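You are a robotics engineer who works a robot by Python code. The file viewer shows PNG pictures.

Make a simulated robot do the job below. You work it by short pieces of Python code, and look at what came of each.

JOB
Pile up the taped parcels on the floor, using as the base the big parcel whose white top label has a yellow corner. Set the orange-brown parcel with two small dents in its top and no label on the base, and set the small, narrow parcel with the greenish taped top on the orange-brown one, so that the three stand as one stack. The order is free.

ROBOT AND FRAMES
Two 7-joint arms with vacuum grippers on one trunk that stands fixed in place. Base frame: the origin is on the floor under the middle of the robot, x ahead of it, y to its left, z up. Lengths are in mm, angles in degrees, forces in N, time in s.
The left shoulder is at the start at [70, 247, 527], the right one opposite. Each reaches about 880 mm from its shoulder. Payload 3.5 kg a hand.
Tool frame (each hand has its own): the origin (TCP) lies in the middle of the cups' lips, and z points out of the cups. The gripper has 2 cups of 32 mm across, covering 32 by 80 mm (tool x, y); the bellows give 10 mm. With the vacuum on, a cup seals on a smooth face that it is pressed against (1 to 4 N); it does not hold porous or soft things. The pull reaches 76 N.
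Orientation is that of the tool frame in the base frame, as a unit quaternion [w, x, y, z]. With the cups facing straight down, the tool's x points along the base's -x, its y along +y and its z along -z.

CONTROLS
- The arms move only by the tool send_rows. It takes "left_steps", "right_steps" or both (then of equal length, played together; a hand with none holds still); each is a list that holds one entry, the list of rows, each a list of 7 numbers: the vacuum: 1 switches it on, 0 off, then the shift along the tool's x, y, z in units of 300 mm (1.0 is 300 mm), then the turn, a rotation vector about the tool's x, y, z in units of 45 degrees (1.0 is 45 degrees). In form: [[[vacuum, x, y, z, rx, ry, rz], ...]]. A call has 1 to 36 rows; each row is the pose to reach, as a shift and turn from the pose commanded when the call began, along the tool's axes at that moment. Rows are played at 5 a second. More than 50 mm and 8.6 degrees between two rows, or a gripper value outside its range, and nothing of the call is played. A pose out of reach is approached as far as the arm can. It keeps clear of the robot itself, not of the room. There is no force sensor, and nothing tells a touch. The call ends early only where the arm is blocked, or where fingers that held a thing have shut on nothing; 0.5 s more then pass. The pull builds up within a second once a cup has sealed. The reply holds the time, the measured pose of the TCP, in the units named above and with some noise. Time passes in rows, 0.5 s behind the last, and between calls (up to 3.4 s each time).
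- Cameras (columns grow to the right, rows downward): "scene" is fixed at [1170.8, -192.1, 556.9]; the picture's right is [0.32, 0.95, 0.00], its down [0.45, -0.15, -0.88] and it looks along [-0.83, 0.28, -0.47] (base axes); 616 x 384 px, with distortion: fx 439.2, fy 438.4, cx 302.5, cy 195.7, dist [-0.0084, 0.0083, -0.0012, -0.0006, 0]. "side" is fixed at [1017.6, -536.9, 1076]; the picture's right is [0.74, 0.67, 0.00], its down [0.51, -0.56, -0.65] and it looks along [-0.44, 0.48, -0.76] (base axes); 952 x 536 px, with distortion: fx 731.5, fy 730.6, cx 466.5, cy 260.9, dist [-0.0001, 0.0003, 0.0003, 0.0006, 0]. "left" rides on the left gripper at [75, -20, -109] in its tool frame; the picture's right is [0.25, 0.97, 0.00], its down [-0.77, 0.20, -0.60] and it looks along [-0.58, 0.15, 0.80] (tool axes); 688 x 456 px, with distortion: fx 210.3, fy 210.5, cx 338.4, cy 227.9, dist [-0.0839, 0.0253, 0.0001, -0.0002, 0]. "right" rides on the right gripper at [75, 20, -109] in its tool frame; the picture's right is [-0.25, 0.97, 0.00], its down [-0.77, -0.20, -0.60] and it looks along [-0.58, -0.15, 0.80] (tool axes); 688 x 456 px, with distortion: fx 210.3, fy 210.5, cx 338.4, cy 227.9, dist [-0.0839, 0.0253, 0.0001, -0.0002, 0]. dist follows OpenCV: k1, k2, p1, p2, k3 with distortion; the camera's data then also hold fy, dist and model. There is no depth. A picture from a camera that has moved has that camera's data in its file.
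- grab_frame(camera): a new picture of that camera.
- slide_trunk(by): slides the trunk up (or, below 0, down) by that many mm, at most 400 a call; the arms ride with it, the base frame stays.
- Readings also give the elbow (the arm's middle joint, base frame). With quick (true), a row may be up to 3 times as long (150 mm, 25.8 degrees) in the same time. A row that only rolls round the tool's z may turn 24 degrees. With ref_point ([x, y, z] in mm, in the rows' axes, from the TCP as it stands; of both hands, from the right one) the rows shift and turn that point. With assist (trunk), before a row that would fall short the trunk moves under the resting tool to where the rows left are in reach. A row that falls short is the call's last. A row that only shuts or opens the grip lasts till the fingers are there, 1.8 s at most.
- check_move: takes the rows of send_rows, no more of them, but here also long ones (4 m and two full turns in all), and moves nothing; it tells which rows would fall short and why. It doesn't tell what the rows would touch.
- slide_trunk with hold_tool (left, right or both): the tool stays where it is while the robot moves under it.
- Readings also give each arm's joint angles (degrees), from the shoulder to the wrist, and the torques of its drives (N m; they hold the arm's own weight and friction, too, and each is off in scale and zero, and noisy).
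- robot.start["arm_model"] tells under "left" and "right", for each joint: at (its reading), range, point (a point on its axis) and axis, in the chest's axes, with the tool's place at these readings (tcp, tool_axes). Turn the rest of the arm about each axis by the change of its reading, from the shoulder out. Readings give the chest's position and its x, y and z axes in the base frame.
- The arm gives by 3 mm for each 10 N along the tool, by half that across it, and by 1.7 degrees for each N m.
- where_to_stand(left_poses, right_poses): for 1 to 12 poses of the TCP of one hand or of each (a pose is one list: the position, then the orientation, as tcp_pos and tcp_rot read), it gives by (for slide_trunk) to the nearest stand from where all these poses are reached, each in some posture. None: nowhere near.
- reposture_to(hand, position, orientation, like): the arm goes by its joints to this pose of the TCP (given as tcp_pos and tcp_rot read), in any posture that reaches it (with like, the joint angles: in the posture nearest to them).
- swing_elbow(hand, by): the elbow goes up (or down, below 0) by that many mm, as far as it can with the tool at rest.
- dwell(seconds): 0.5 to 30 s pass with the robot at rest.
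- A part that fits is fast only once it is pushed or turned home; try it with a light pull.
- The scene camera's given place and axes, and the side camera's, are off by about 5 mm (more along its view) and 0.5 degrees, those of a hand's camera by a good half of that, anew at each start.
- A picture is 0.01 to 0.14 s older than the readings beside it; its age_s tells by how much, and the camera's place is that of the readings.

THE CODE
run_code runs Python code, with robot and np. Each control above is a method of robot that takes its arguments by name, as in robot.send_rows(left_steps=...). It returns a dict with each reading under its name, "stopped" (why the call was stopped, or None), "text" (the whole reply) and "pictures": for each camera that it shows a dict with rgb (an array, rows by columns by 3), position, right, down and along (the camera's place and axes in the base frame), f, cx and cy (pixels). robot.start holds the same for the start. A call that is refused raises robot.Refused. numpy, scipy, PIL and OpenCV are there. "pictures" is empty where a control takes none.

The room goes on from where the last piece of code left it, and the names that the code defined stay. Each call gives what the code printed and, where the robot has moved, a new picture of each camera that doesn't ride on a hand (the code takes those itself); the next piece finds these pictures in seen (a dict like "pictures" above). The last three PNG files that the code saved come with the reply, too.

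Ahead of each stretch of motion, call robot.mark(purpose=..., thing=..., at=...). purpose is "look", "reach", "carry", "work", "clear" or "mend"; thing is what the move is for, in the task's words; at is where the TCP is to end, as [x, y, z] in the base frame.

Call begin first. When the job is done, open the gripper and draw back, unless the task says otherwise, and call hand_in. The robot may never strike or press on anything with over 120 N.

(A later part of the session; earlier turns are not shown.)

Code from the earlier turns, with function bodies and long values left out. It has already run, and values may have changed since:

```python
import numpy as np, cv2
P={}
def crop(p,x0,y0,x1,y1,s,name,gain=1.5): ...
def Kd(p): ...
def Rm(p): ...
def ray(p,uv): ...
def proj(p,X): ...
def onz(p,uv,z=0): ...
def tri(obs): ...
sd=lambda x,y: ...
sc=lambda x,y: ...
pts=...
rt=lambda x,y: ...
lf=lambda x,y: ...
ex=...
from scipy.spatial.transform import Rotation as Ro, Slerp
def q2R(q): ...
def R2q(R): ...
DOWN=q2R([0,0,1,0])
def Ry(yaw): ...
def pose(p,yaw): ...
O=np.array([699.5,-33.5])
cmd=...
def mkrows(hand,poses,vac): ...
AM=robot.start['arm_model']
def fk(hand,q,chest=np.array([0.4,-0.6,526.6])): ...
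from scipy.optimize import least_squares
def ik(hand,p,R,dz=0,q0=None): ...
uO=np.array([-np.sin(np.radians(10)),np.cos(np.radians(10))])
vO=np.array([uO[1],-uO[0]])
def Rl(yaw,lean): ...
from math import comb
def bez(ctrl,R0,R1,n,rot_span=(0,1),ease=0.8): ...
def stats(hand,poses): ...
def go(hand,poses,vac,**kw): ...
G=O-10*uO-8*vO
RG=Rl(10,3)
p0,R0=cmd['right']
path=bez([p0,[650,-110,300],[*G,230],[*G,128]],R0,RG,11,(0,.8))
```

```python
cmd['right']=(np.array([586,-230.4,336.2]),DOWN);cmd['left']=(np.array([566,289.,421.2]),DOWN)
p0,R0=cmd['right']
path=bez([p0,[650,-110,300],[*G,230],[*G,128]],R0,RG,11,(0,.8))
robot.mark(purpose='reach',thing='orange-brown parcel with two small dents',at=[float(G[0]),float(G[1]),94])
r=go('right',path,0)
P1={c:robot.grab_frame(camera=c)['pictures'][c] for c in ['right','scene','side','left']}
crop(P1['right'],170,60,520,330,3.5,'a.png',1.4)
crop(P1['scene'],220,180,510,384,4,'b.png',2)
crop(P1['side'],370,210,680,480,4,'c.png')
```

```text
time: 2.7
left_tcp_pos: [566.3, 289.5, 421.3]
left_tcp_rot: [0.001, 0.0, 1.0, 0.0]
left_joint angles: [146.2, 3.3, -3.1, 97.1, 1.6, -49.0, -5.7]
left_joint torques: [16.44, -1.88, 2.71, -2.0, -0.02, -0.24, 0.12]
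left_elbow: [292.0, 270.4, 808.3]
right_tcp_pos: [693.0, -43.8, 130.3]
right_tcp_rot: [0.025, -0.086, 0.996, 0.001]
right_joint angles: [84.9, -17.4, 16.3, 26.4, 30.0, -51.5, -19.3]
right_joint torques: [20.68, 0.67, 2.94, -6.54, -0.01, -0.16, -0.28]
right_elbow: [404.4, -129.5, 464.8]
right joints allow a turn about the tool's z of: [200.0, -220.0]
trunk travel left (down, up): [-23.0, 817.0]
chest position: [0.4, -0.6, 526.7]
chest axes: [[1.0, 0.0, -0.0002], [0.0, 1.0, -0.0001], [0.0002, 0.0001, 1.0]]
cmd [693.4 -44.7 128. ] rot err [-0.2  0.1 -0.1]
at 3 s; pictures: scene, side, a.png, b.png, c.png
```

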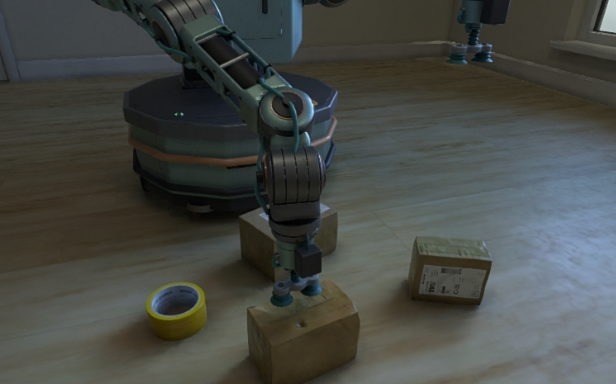

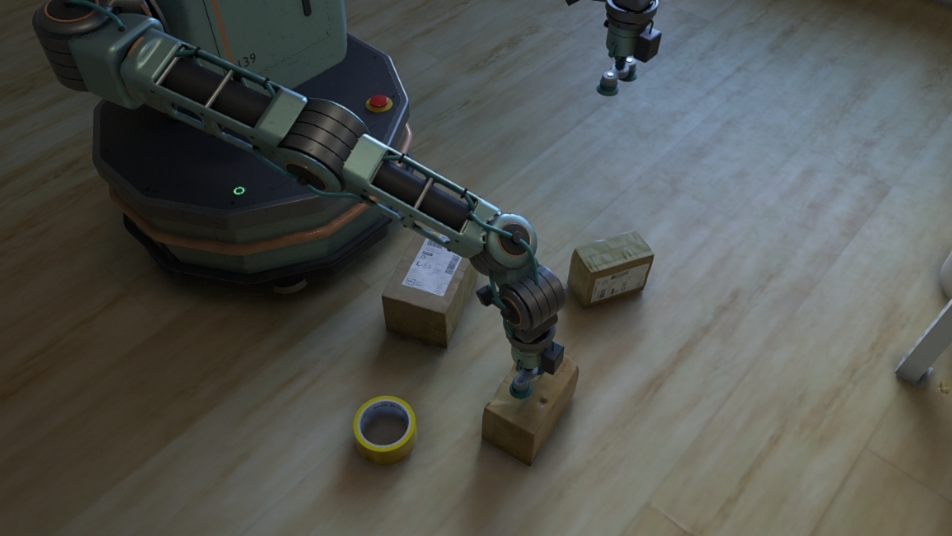

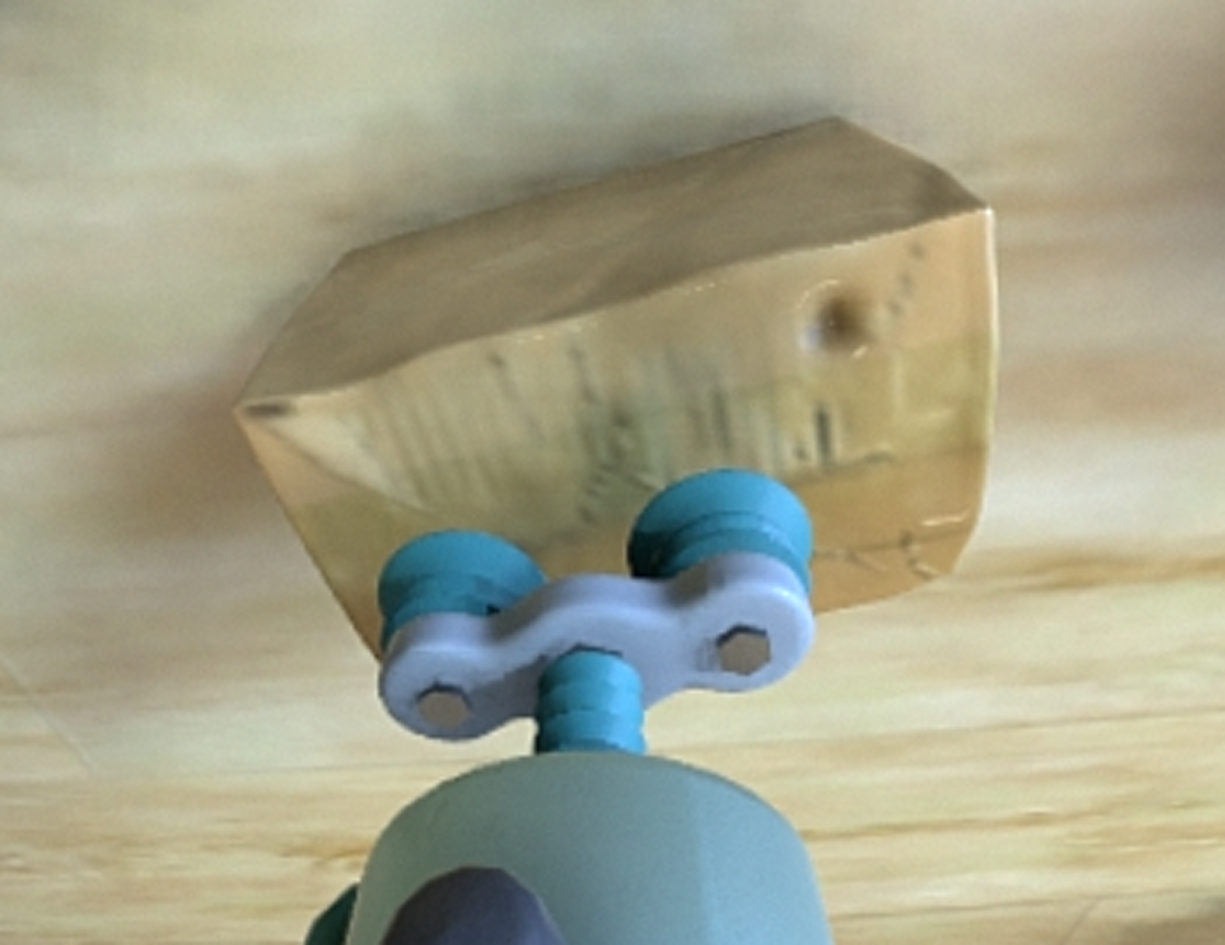

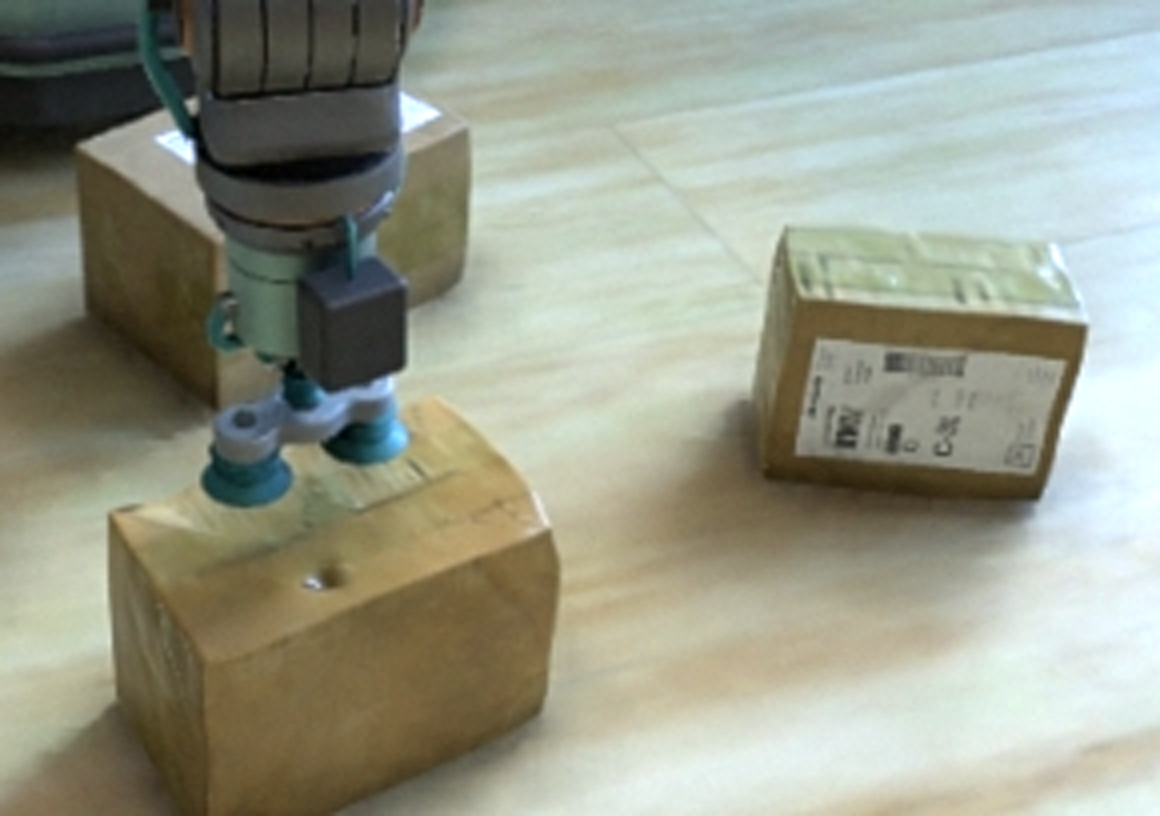

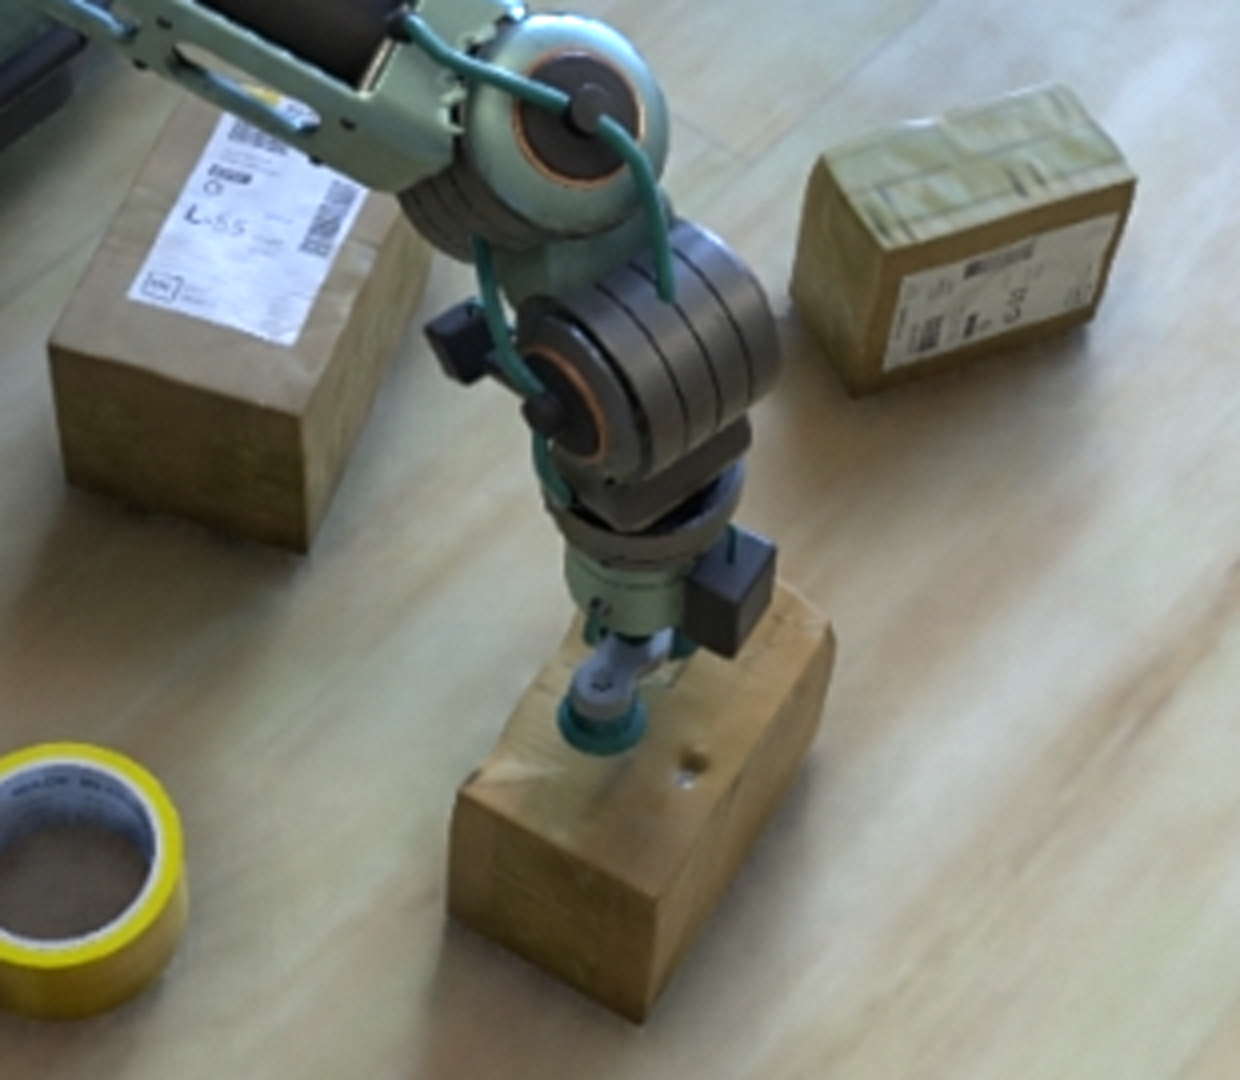

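```python
r1=lambda x,y:(170+(x+.5)/3.5-.5,60+(y+.5)/3.5-.5)
for k,uv in {'O top left':(235,410),'O top far':(991,209),'O dent1':(838,322),'O bot left':(350,253)}.items():
    a,b=pts[k]
    print(k,*tri([(P['side'],sd(*a)),(P['scene'],sc(*b)),(P1['right'],r1(*uv))]),*tri([(P['right'],rt(*ex[k][0])),(P1['right'],r1(*uv))]),onz(P1['right'],r1(*uv),0 if 'bot' in k else 99))
rr=robot.grab_frame(camera='scene');print(rr['text'])
tp=np.array(r['right_tcp_pos']);tR=q2R(r['right_tcp_rot'])
print('cup',tp+tR.apply([0,-24,0]),*tri([(P['side'],sd(603,717)),(P['scene'],sc(246,479))]))
print('B top left',*tri([(P['side'],sd(49,344)),(P['scene'],sc(78,146))]))
print('B bot left',*tri([(P['side'],sd(68,484)),(P['scene'],sc(87,312))]))
print(P1['right']['position'], tp+tR.apply([75,20,-109]))
```

```text
O top left [ 670.7 -112.3   99.2] [2.0, 3.1, 1.3] [ 669.8 -112.9  100.7] [0.4, 0.4] [ 670.9 -114.    99. ]
O top far [644.4  31.8  97.1] [2.5, 1.2, 1.4] [647.3  36.3  90.1] [0.5, 0.5] [644.7  32.1  99. ]
O dent1 [662.3   5.9  99.1] [3.1, 1.8, 1.4] [665.7   9.1  92.7] [0.2, 0.2] [663.5   7.   99. ]
O bot left [ 667.6 -113.6   -2.7] [1.5, 2.1, 0.8] [ 668.3 -115.1   -4.6] [0.3, 0.3] [ 666.9 -113.5    0. ]
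taken
cup [697.1 -67.4 130.4] [697.8 -64.6 124.4] [1.3, 1.3]
B top left [398.9 -67.6  96.3] [2.2, 2.2]
B bot left [398.8 -69.   -6.8] [1.2, 1.2]
[610.5 -37.7 236.4] [610.4 -37.6 235.4]
at 3 s; pictures: none, as the robot has not moved
```

```python
r=go('right',[([*G,z],RG) for z in (119,109,101,96,93)],[0,0,1,1,1])
P2={c:robot.grab_frame(camera=c)['pictures'][c] for c in ['right','scene','side']}
crop(P2['right'],170,60,520,330,3.5,'a.png',1.4)
crop(P2['scene'],220,180,510,384,4,'b.png',2)
```

```text
time: 4.2
left_tcp_pos: [564.6, 290.3, 422.3]
left_tcp_rot: [0.001, 0.0, 1.0, 0.0]
left_joint angles: [146.3, 3.4, -3.1, 97.1, 1.6, -49.1, -5.7]
left_joint torques: [17.24, -2.14, 2.65, -2.02, 0.01, -0.34, 0.14]
left_elbow: [291.8, 268.4, 805.7]
right_tcp_pos: [694.0, -45.5, 103.0]
right_tcp_rot: [0.021, -0.088, 0.996, 0.001]
right_joint angles: [77.5, -18.3, 5.0, 16.4, 17.5, -58.0, -8.4]
right_joint torques: [-26.23, 3.07, 3.72, 19.14, 0.16, -0.01, -0.28]
right_elbow: [393.6, -131.9, 422.4]
right joints allow a turn about the tool's z of: [180.0, -200.0]
trunk travel left (down, up): [-23.0, 817.0]
chest position: [-1.0, -0.3, 526.9]
chest axes: [[1.0, -0.0001, 0.0022], [0.0001, 1.0, -0.0003], [-0.0022, 0.0003, 1.0]]
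cmd [693.4 -44.7  93. ] rot err [-0.2  0.6  0.1]
at 4 s; pictures: scene, side, a.png, b.png
```

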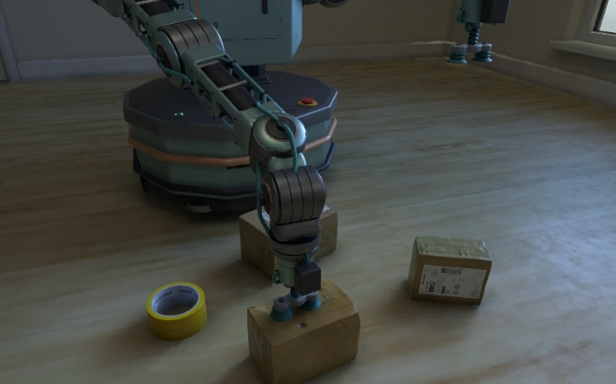

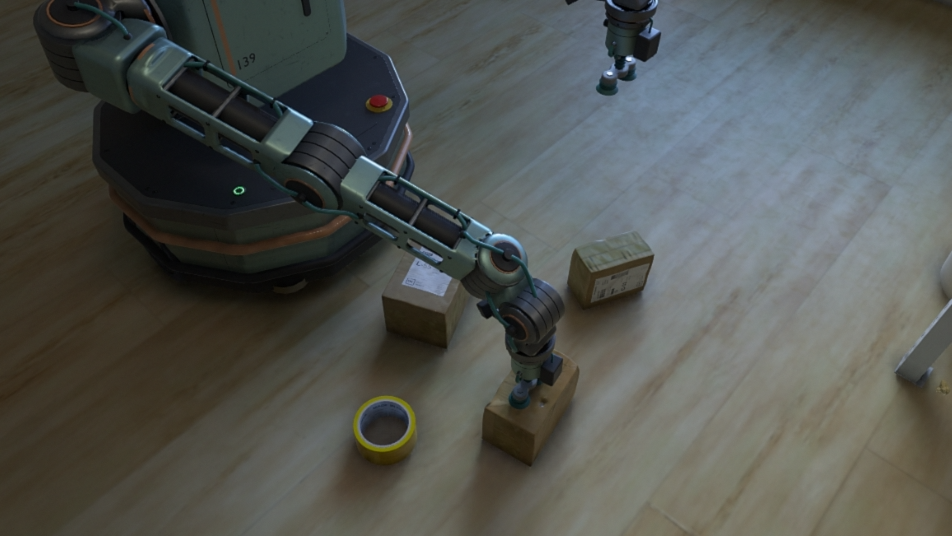

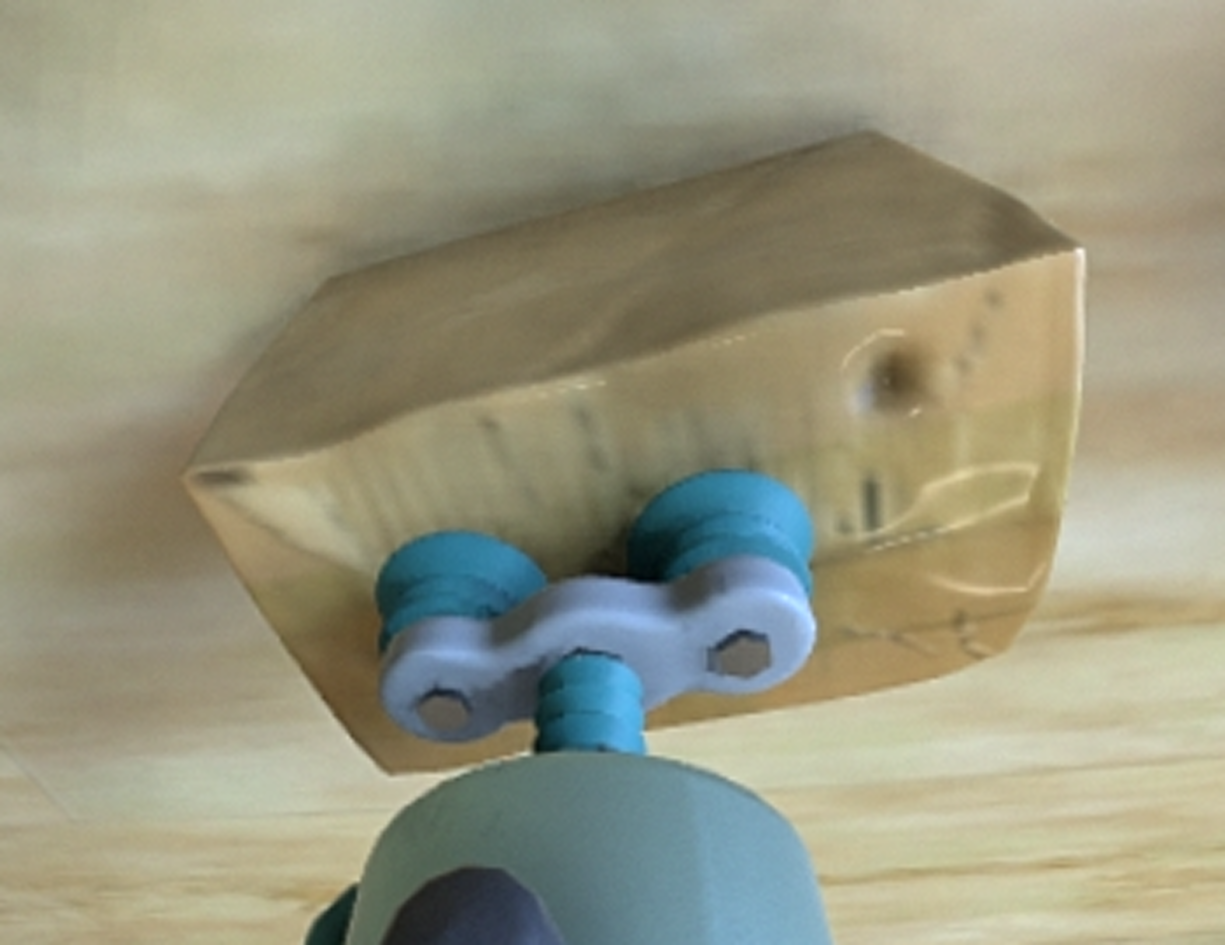

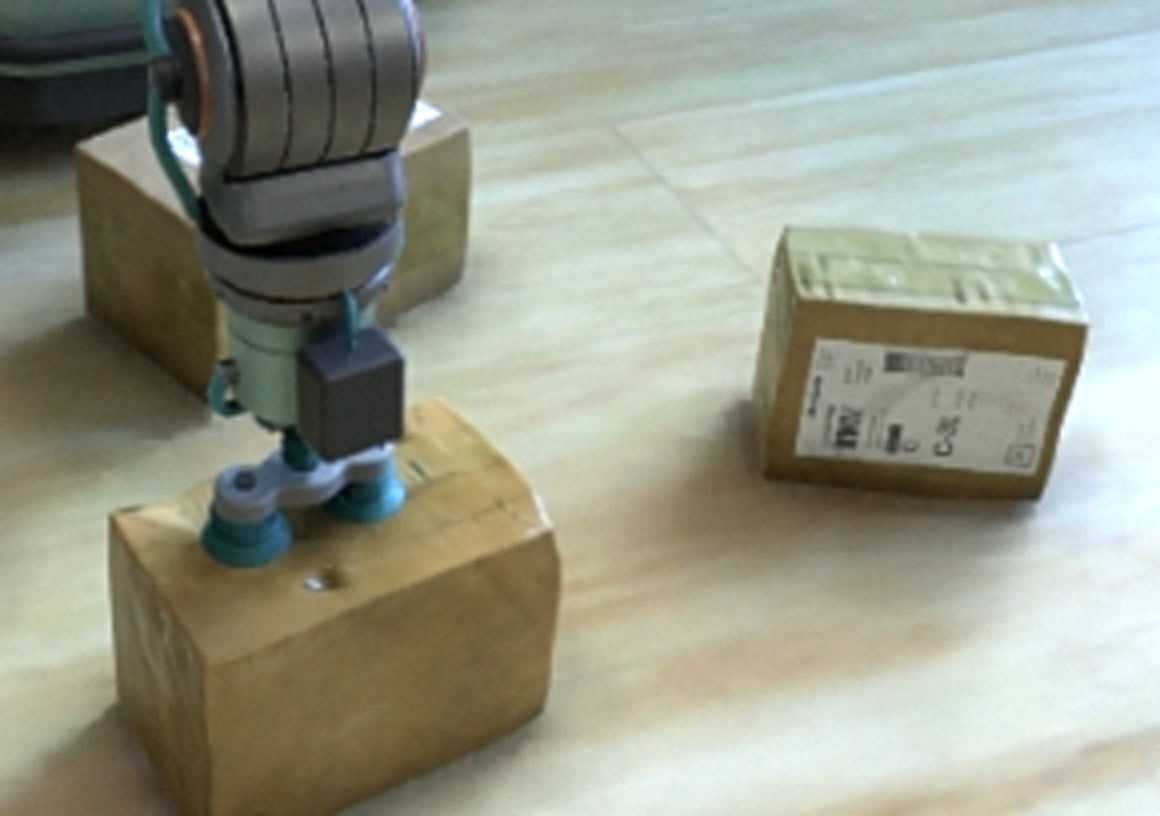

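```python
gp=np.array(r['right_tcp_pos']);gR=q2R(r['right_tcp_rot'])
B=np.array([422.,30.5])
robot.mark(purpose='carry',thing='orange-brown parcel onto the big base parcel',at=[418,18,205])
path=bez([[*G,100],[*G,150],[G[0]-14,G[1]+3,190]],RG,RG,6)
print(stats('right',path))
r=go('right',path,1)
P3={c:robot.grab_frame(camera=c)['pictures'][c] for c in ['right','scene','side']}
crop(P3['right'],170,60,520,330,3.5,'a.png',1.4)
crop(P3['scene'],220,180,510,384,4,'b.png',2)
crop(P3['side'],370,210,680,480,4,'c.png')
```

```text
(6, np.float64(20.686380864471783), np.float64(0.0))
time: 5.8
left_tcp_pos: [565.8, 288.6, 420.6]
left_tcp_rot: [0.001, 0.0, 1.0, 0.0]
left_joint angles: [146.3, 3.3, -3.1, 97.0, 1.6, -49.2, -5.7]
left_joint torques: [17.04, -1.79, 2.54, -1.49, 0.0, -0.2, 0.15]
left_elbow: [291.8, 268.4, 805.7]
right_tcp_pos: [678.4, -40.2, 190.3]
right_tcp_rot: [0.024, -0.087, 0.996, 0.001]
right_joint angles: [100.0, -14.5, 21.1, 48.0, 27.4, -45.9, -13.4]
right_joint torques: [-15.43, 0.21, 0.0, 11.76, 0.23, -0.5, -0.24]
right_elbow: [411.2, -146.9, 555.5]
right joints allow a turn about the tool's z of: [220.0, -200.0]
trunk travel left (down, up): [-23.0, 817.0]
chest position: [-0.5, 0.2, 527.8]
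chest axes: [[1.0, 0.0, -0.0003], [0.0, 1.0, -0.0002], [0.0003, 0.0002, 1.0]]
cmd [679.4 -41.7 190. ] rot err [-0.2  0.2 -0. ]
at 6 s; pictures: scene, side, a.png, b.png, c.png
```

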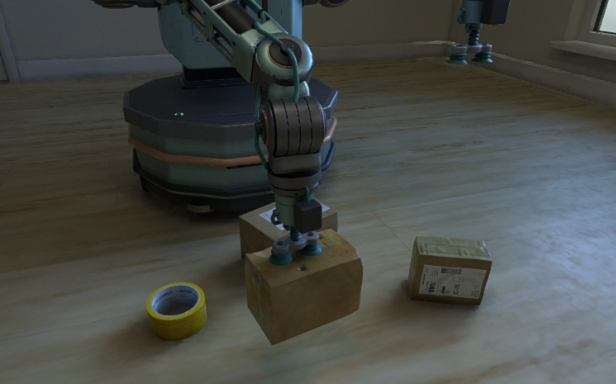

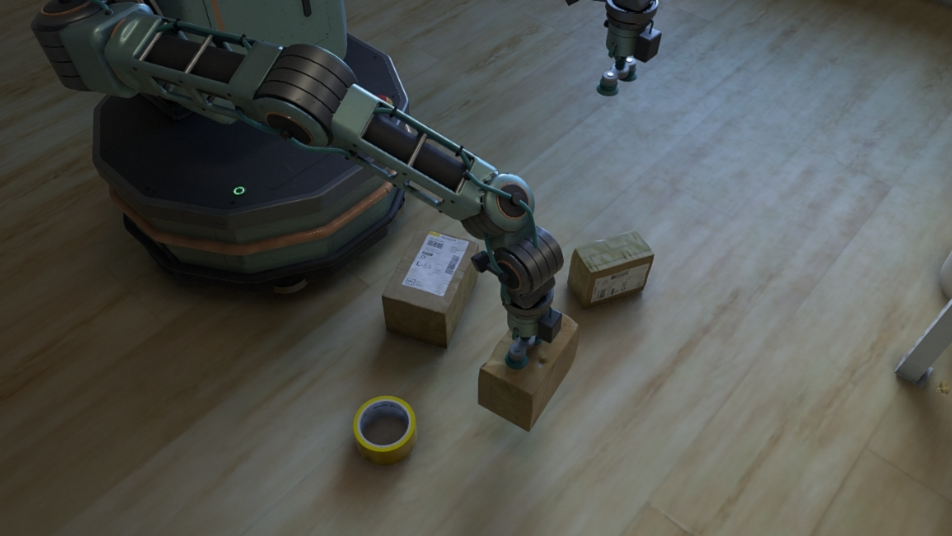

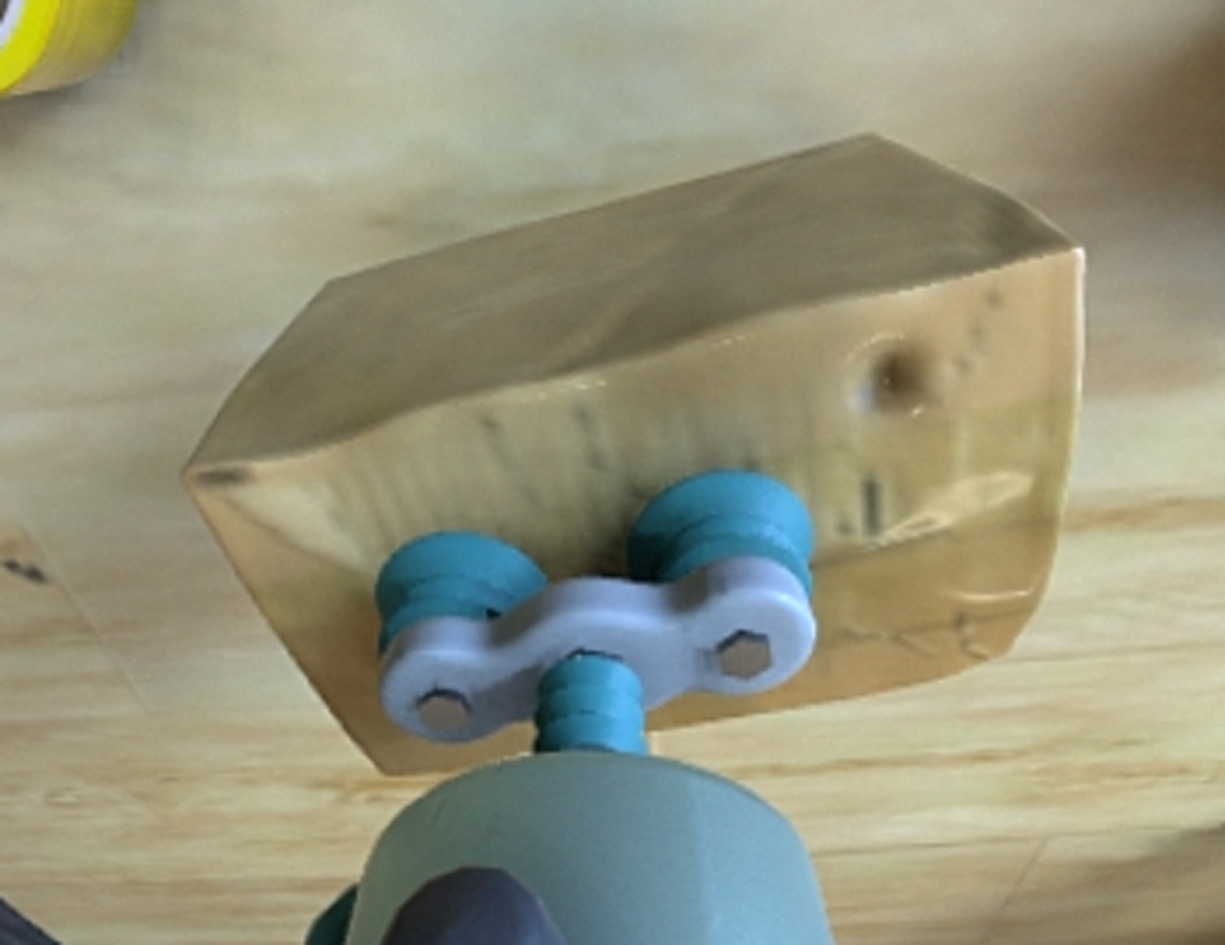

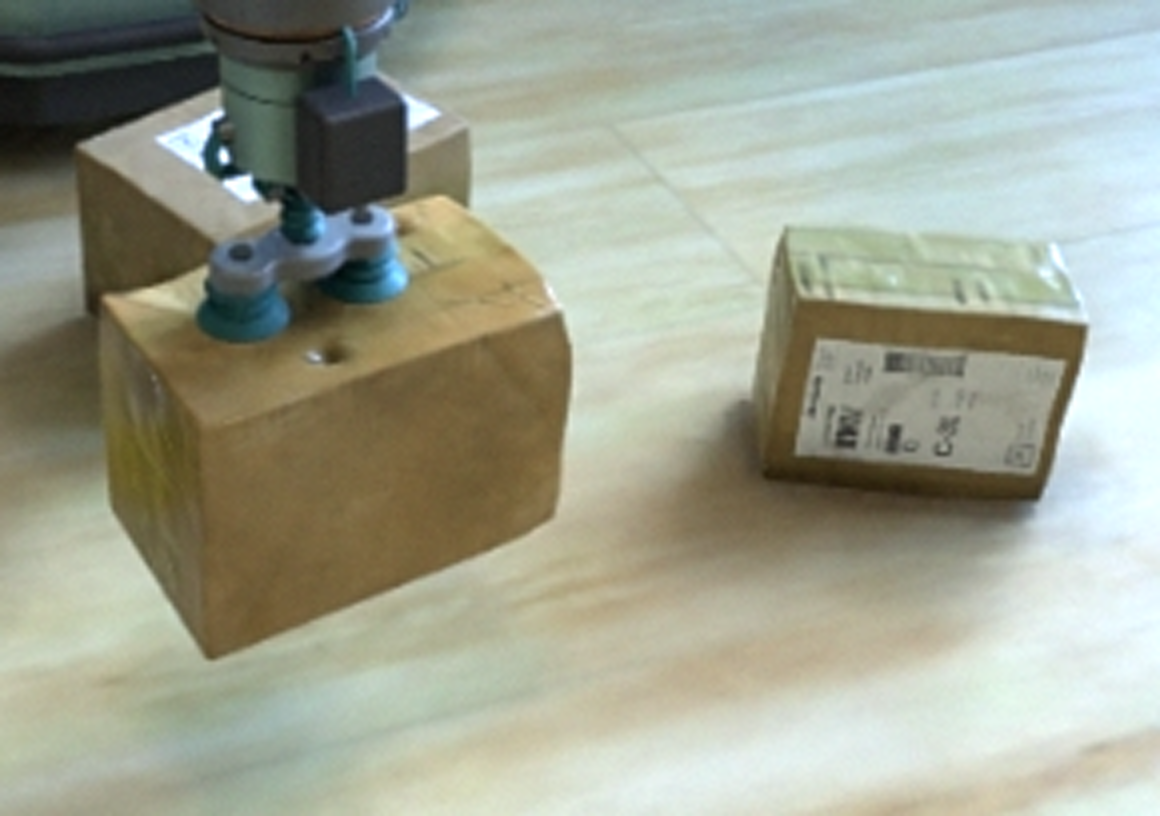

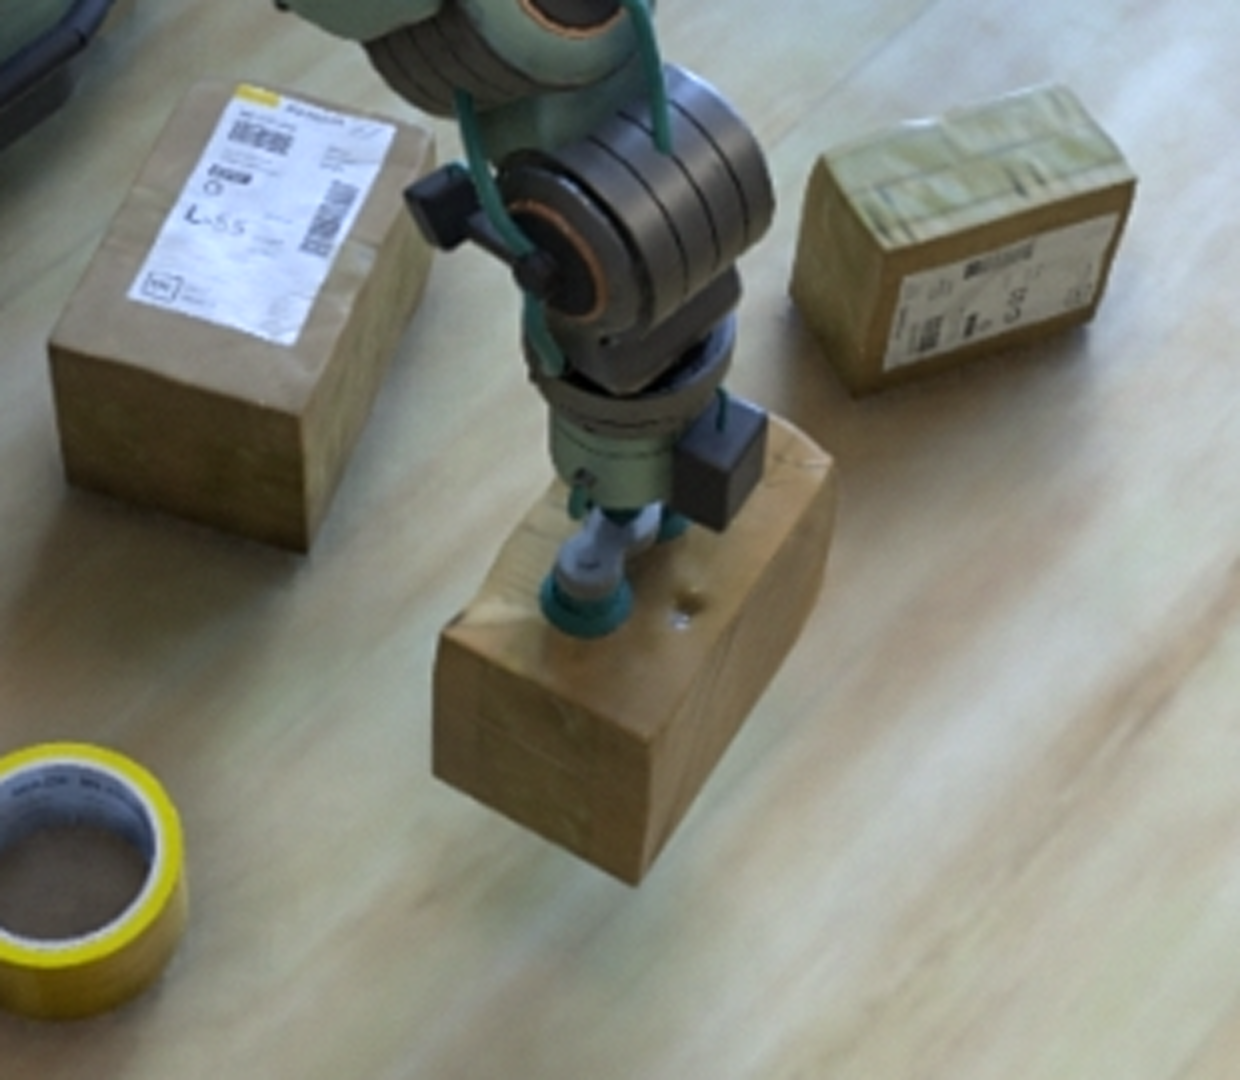

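```python
def tcp_from_cam(hand,R):
    p=robot.grab_frame(camera=hand)['pictures'][hand]
    return p['position']-R.apply([75,20 if hand=='right' else -20,-109])
print(P1['right']['position']-RG.apply([75,20,-109]),P2['right']['position']-gR.apply([75,20,-109]),P3['right']['position']-RG.apply([75,20,-109]))
for i in range(3): print(tcp_from_cam('right',RG))
Bc=np.array([[502.9,-21.8],[441.7,131.6],[337.3,87.5],[398.9,-67.6]])
Oc=np.array([[750.6,-95],[727.2,44.3],[642.1,32.7],[668.3,-110.6]])
Sc=np.array([[631.5,210.6],[690.1,319.1],[633.7,346],[576.7,238.6]])
for C in (Bc,Oc,Sc):
    d=C[1]-C[0]+C[2]-C[3];e=C[0]-C[3]+C[1]-C[2]
    print(C.mean(0),np.degrees(np.arctan2(-d[0],d[1])),np.degrees(np.arctan2(e[1],e[0])),np.linalg.norm(d)/2,np.linalg.norm(e)/2)
off=np.array([1.5,-2])
B=Bc.mean(0)+off; O=Oc.mean(0)+off; S=Sc.mean(0)+off
dR=Ro.from_euler('z',12.3,degrees=True)
RP=dR*Rl(10,2.6)
PL=B+dR.apply(np.r_[gp[:2]-O,0])[:2];print(B,PL)
p0,R0=cmd['right']
path=bez([p0,[660,-38,260],[540,-5,275],[PL[0]+5,PL[1],285],[*PL,226]],R0,RP,11,(0,.85))
print(stats('right',path));print(np.array([p for p,_ in path]))
print(robot.check_move(right_steps=mkrows('right',path+[([*PL,200],RP)],1))['text'])
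```

```text
[693.4 -43.4 131.5] [694.5 -45.1 103.7] [678.6 -40.4 190.5]
[678.6 -40.4 190.5]
[678.6 -40.4 190.5]
[678.6 -40.4 190.5]
[420.2  32.4] 21.705281094618044 23.33449578147339 166.02115076097985 113.48190384374067
[697.  -32.1] 9.95476750384732 9.229052583800037 143.45985501177674 84.79770044051907
[633.  278.6] -28.166069179320843 -26.275785364609433 122.45016333186331 62.00695525503567
[421.7  30.4] [419.7  18.4]
(11, np.float64(39.66776471723191), np.float64(1.838330025295879))
[[675.3 -40.9 200.7]
 [663.  -37.9 218.2]
 [640.2 -32.2 236. ]
 [609.1 -24.4 250.3]
 [573.  -15.6 260.4]
 [534.8  -6.5 266.2]
 [497.3   2.2 267.5]
 [463.2   9.7 263.6]
 [436.4  15.4 253. ]
 [422.4  18.  237.1]
 [419.7  18.4 226. ]]
every row is in reach
at 6 s; pictures: scene, side
```

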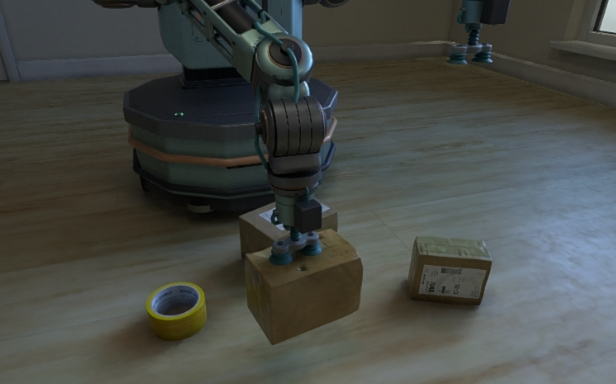

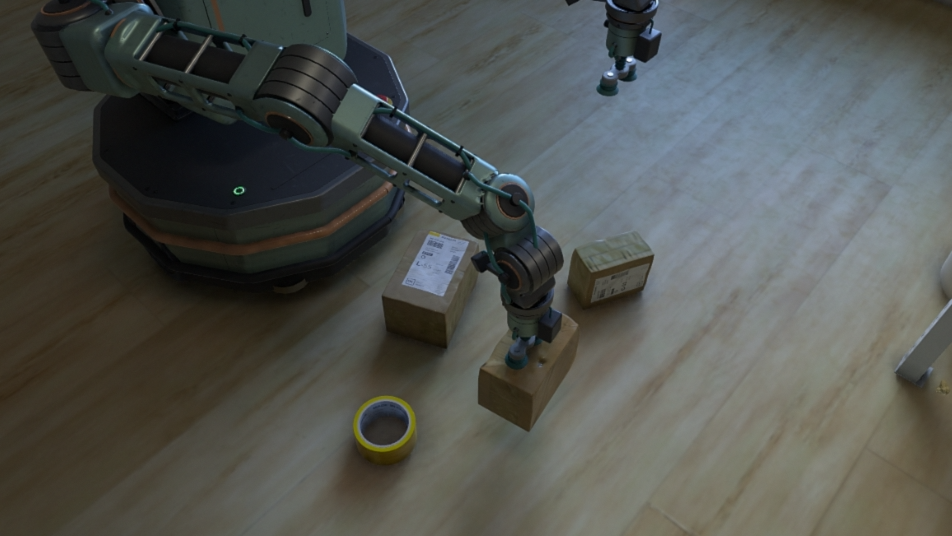

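```python
robot.mark(purpose='carry',thing='orange-brown parcel onto the big base parcel',at=[float(PL[0]),float(PL[1]),204])
r=go('right',path,1)
P4={c:robot.grab_frame(camera=c)['pictures'][c] for c in ['right','scene','side','left']}
crop(P4['right'],170,30,520,300,3.5,'a.png',1.4)
crop(P4['scene'],220,120,360,290,7,'b.png',2)
crop(P4['side'],360,170,510,360,6,'c.png')
```

```text
time: 8.5
left_tcp_pos: [565.7, 288.5, 420.6]
left_tcp_rot: [0.001, 0.0, 1.0, 0.0]
left_joint angles: [146.2, 3.3, -3.1, 97.1, 1.6, -49.0, -5.7]
left_joint torques: [16.76, -1.95, 2.46, -1.28, 0.02, -0.18, 0.19]
left_elbow: [298.9, 267.8, 806.8]
right_tcp_pos: [419.9, 17.5, 227.8]
right_tcp_rot: [0.02, -0.196, 0.98, 0.003]
right_joint angles: [122.0, -11.4, 44.6, 109.4, 32.8, -13.0, 3.0]
right_joint torques: [-6.03, -3.72, -6.76, 4.54, 0.0, -0.67, -0.22]
right_elbow: [376.5, -157.2, 692.4]
right joints allow a turn about the tool's z of: [180.0, -80.0]
trunk travel left (down, up): [-23.0, 817.0]
chest position: [0.1, -0.1, 528.3]
chest axes: [[1.0, 0.0, -0.0001], [0.0, 1.0, -0.0001], [0.0001, 0.0001, 1.0]]
cmd [419.7  18.4 226. ] rot err [-0.2  0.2  0.3]
at 8 s; pictures: scene, side, a.png, b.png, c.png
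```

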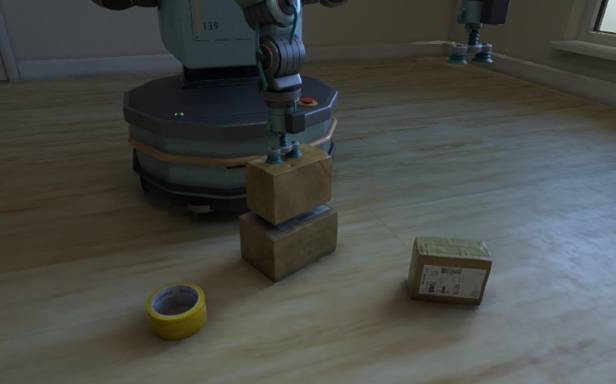

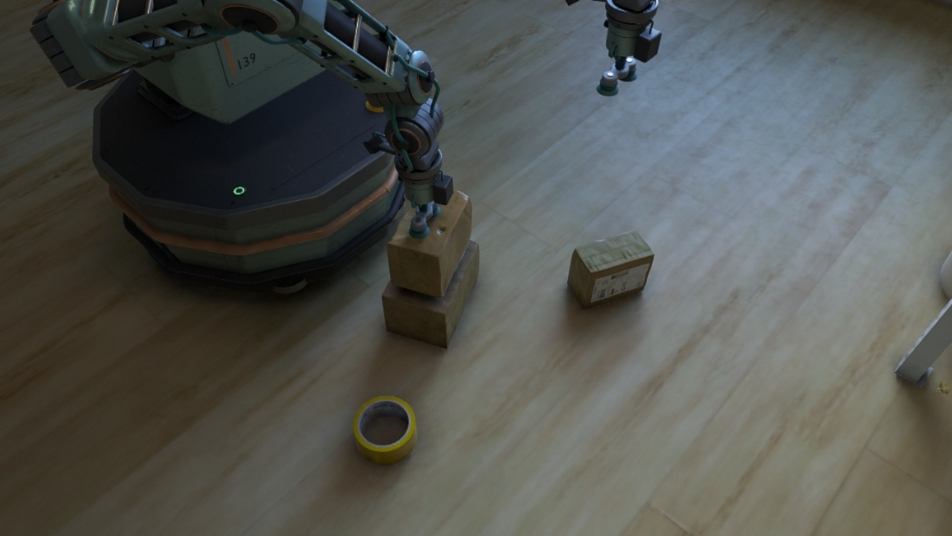

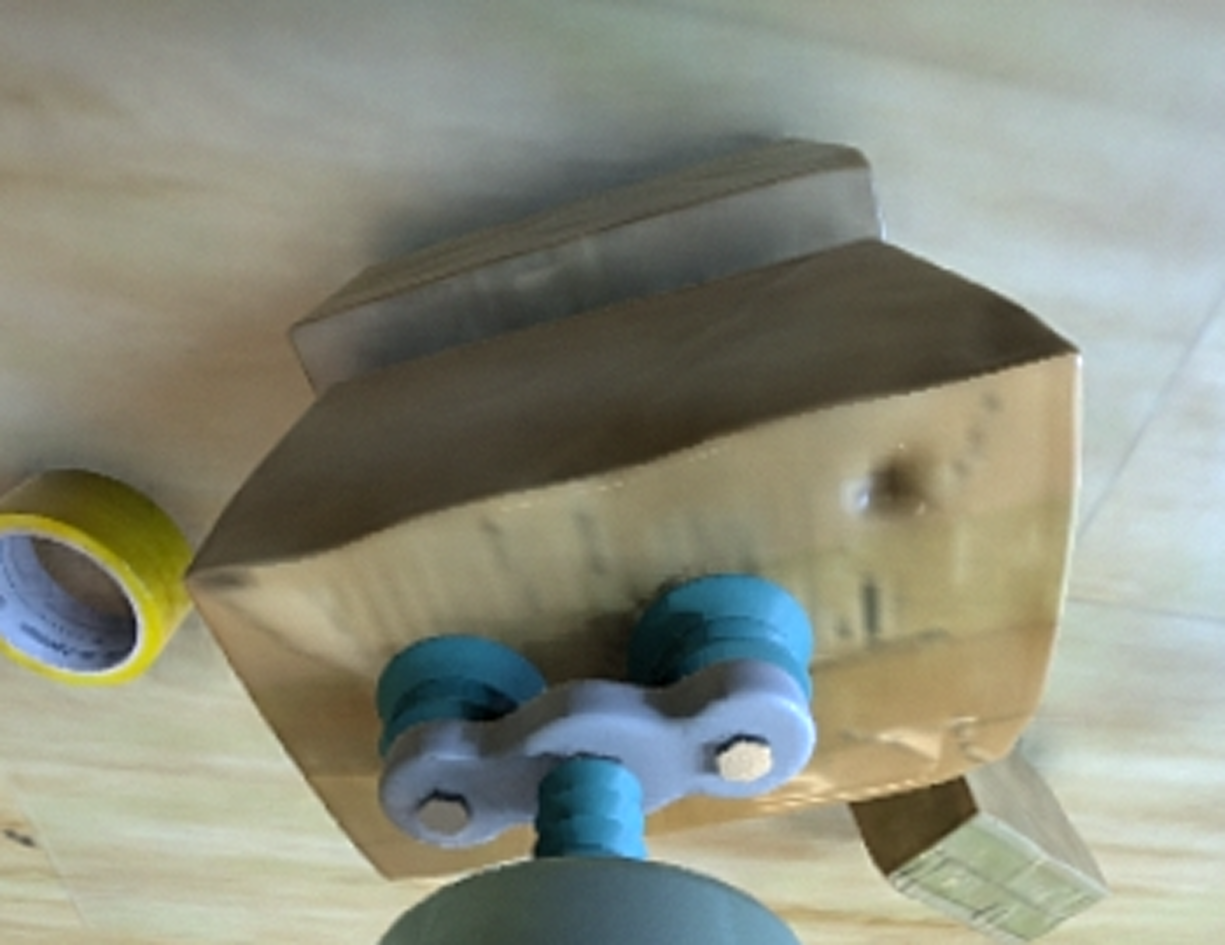

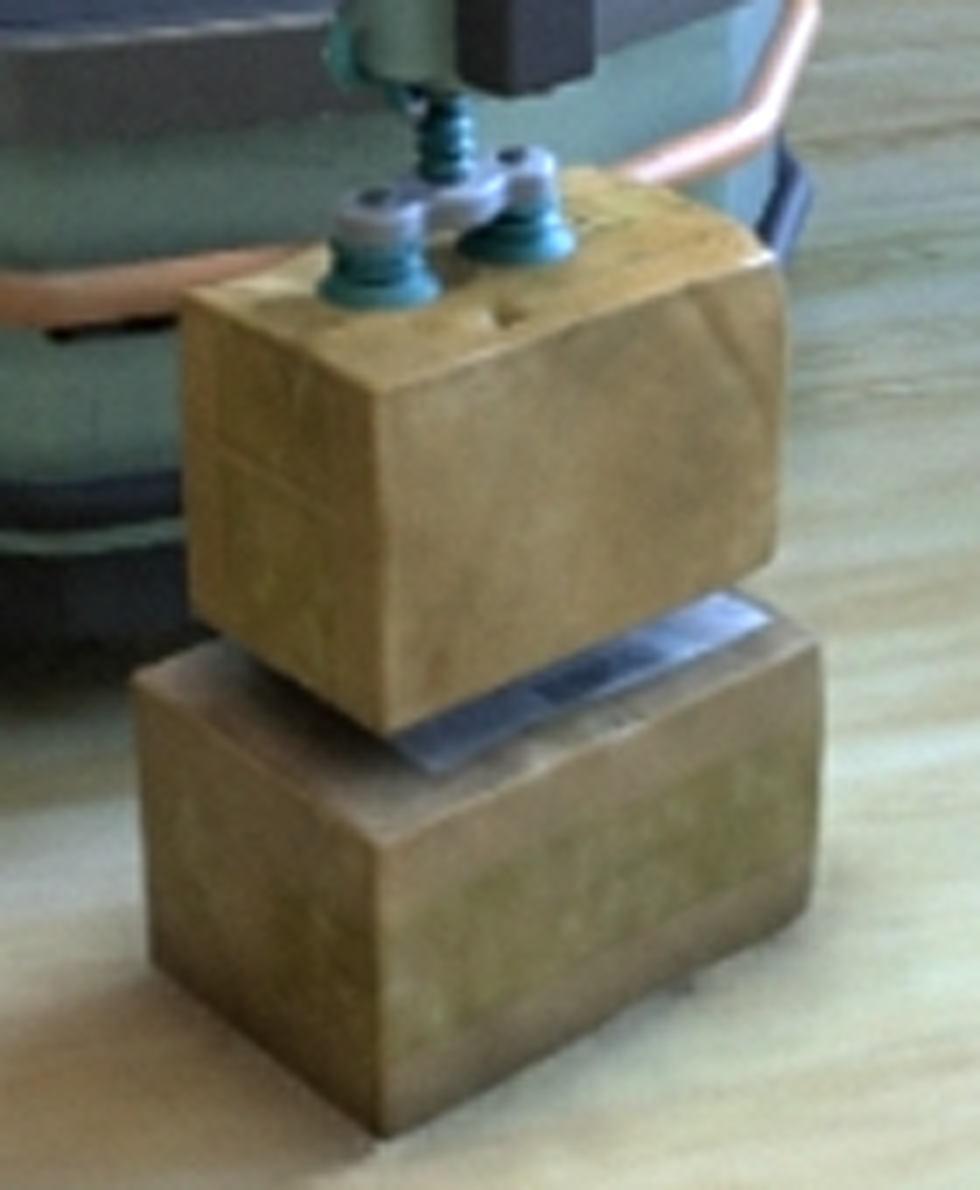

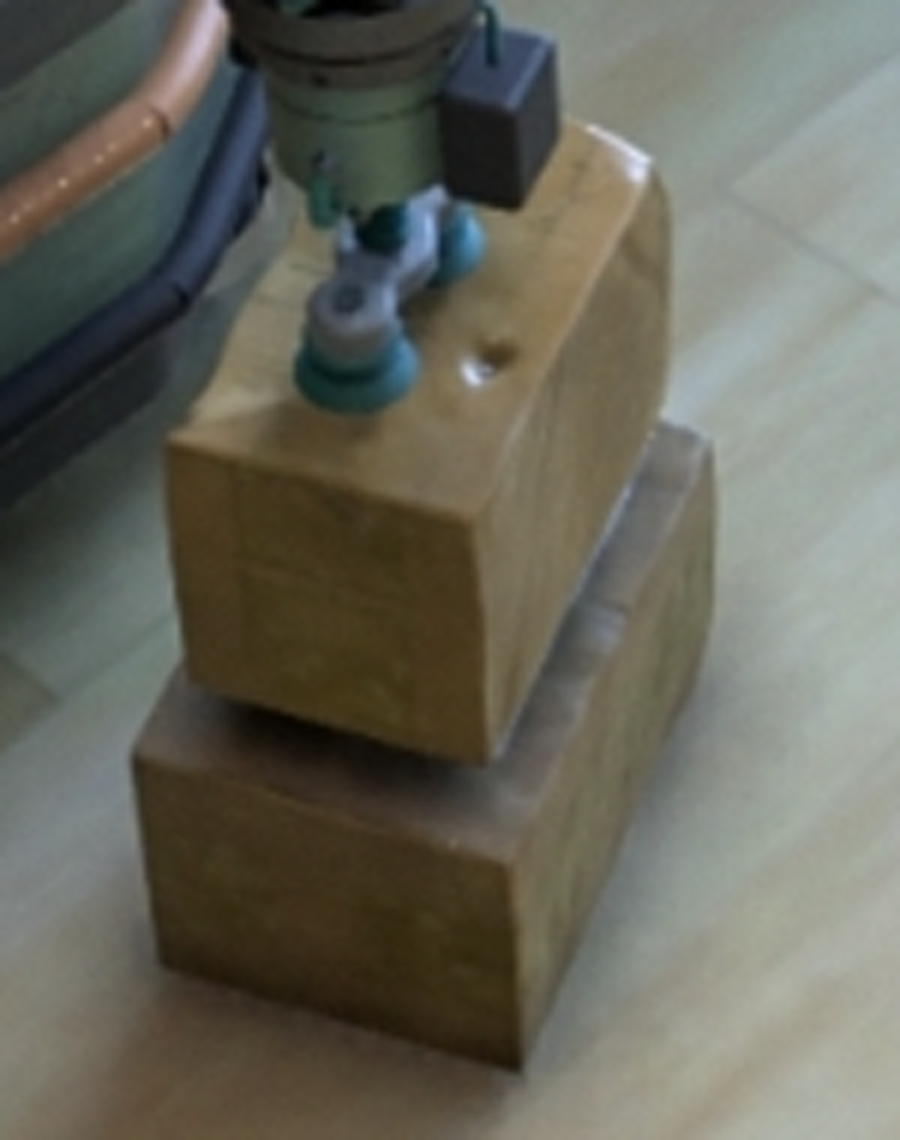

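```python
def cp(x0,y0,s): return lambda x,y:(x0+(x+.5)/s-.5,y0+(y+.5)/s-.5)
s4=cp(360,170,6);c4=cp(220,120,7);r4=cp(170,30,3.5)
uB=np.array([-np.sin(np.radians(22.3)),np.cos(np.radians(22.3))]);vB=np.array([uB[1],-uB[0]])
for k,(a,b) in {'O bot near':((490,765),(386,737)),'O bot left':((187,678),(192,612)),'O top near':((474,517),(378,390)),'O top left':((167,440),(184,295)),'O top right':((655,160),(775,260)),'B top near':((510,862),(381,846)),'B top left':((133,755),(134,680)),'B top right':((712,440),(822,640)),'B bot near':((522,1072),(385,1138))}.items():
    X,e=tri([(P['side'],s4(*a)),(P['scene'],c4(*b))]);d=X[:2]-Bc.mean(0)
    print(k,X,e,round(d@uB,1),round(d@vB,1))
for k,uv,z in [('Btl',(290,330),100),('Btf',(868,165),100),('Bbl',(370,268),0),('Bbf',(790,138),0),('Obl',(332,385),125),('Obf',(875,238),125)]:
    X=onz(P4['right'],r4(*uv),z);d=X[:2]-B;print(k,X,round(d@uB,1),round(d@vB,1))
```

```text
O bot near [488.5 -15.7 118.6] [1.0, 1.0] -70.4 44.9
O bot left [404.2 -50.2 118.3] [1.1, 1.1] -70.4 -46.2
O top near [485.6 -14.2 220.1] [1.5, 1.5] -68.0 42.8
O top left [405.4 -47.3 217.6] [1.8, 1.8] -68.1 -43.9
O top right [429.1 117.7 215.5] [1.1, 1.1] 75.6 40.6
B top near [501.5 -21.9  92.6] [1.5, 1.5] -81.1 54.6
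B top left [398.  -67.8  95. ] [1.4, 1.4] -84.3 -58.6
B top right [439.2 132.6  93.9] [1.2, 1.2] 85.5 55.6
B bot near [506.6 -25.4  -2.5] [1.8, 1.8] -86.3 58.0
Btl [403.5 -70.8 100. ] -86.7 -55.2
Btf [340.3  86.3 100. ] 82.6 -54.1
Bbl [402.5 -69.7   0. ] -85.3 -55.7
Bbf [336.6  87.3   0. ] 84.9 -57.1
Obl [410.2 -52.  125. ] -71.9 -41.9
Obf [355.   85.2 125. ] 76.0 -40.9
at 8 s; pictures: none, as the robot has not moved
```

```python
PL2=PL-1.5*uB
r=go('right',[([*PL2,z],RP) for z in (219,211,206,203.5,202.5)],1)
P5={c:robot.grab_frame(camera=c)['pictures'][c] for c in ['right','scene','side']}
crop(P5['right'],170,30,520,300,3.5,'a.png',1.4)
crop(P5['scene'],220,120,360,290,7,'b.png',2)
crop(P5['side'],360,170,510,360,6,'c.png')
```

```text
time: 9.5
left_tcp_pos: [565.6, 288.5, 421.0]
left_tcp_rot: [0.001, 0.0, 1.0, 0.0]
left_joint angles: [146.2, 3.4, -3.1, 97.1, 1.6, -49.0, -5.7]
left_joint torques: [16.59, -1.85, 2.68, -1.67, -0.02, -0.13, 0.13]
left_elbow: [298.9, 267.8, 806.8]
right_tcp_pos: [421.8, 16.6, 208.6]
right_tcp_rot: [0.02, -0.194, 0.981, 0.004]
right_joint angles: [119.3, -12.3, 42.8, 108.1, 32.2, -11.2, 2.4]
right_joint torques: [-8.8, -4.45, -8.42, 5.18, -0.19, -0.4, -0.14]
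right_elbow: [380.2, -150.3, 674.5]
right joints allow a turn about the tool's z of: [180.0, -70.0]
trunk travel left (down, up): [-23.0, 817.0]
chest position: [-0.2, -0.1, 528.5]
chest axes: [[1.0, 0.0, 0.0005], [0.0, 1.0, -0.0001], [-0.0005, 0.0001, 1.0]]
cmd [420.2  17.  202.5] rot err [-0.1  0.2  0.1]
at 10 s; pictures: scene, side, a.png, b.png, c.png
```

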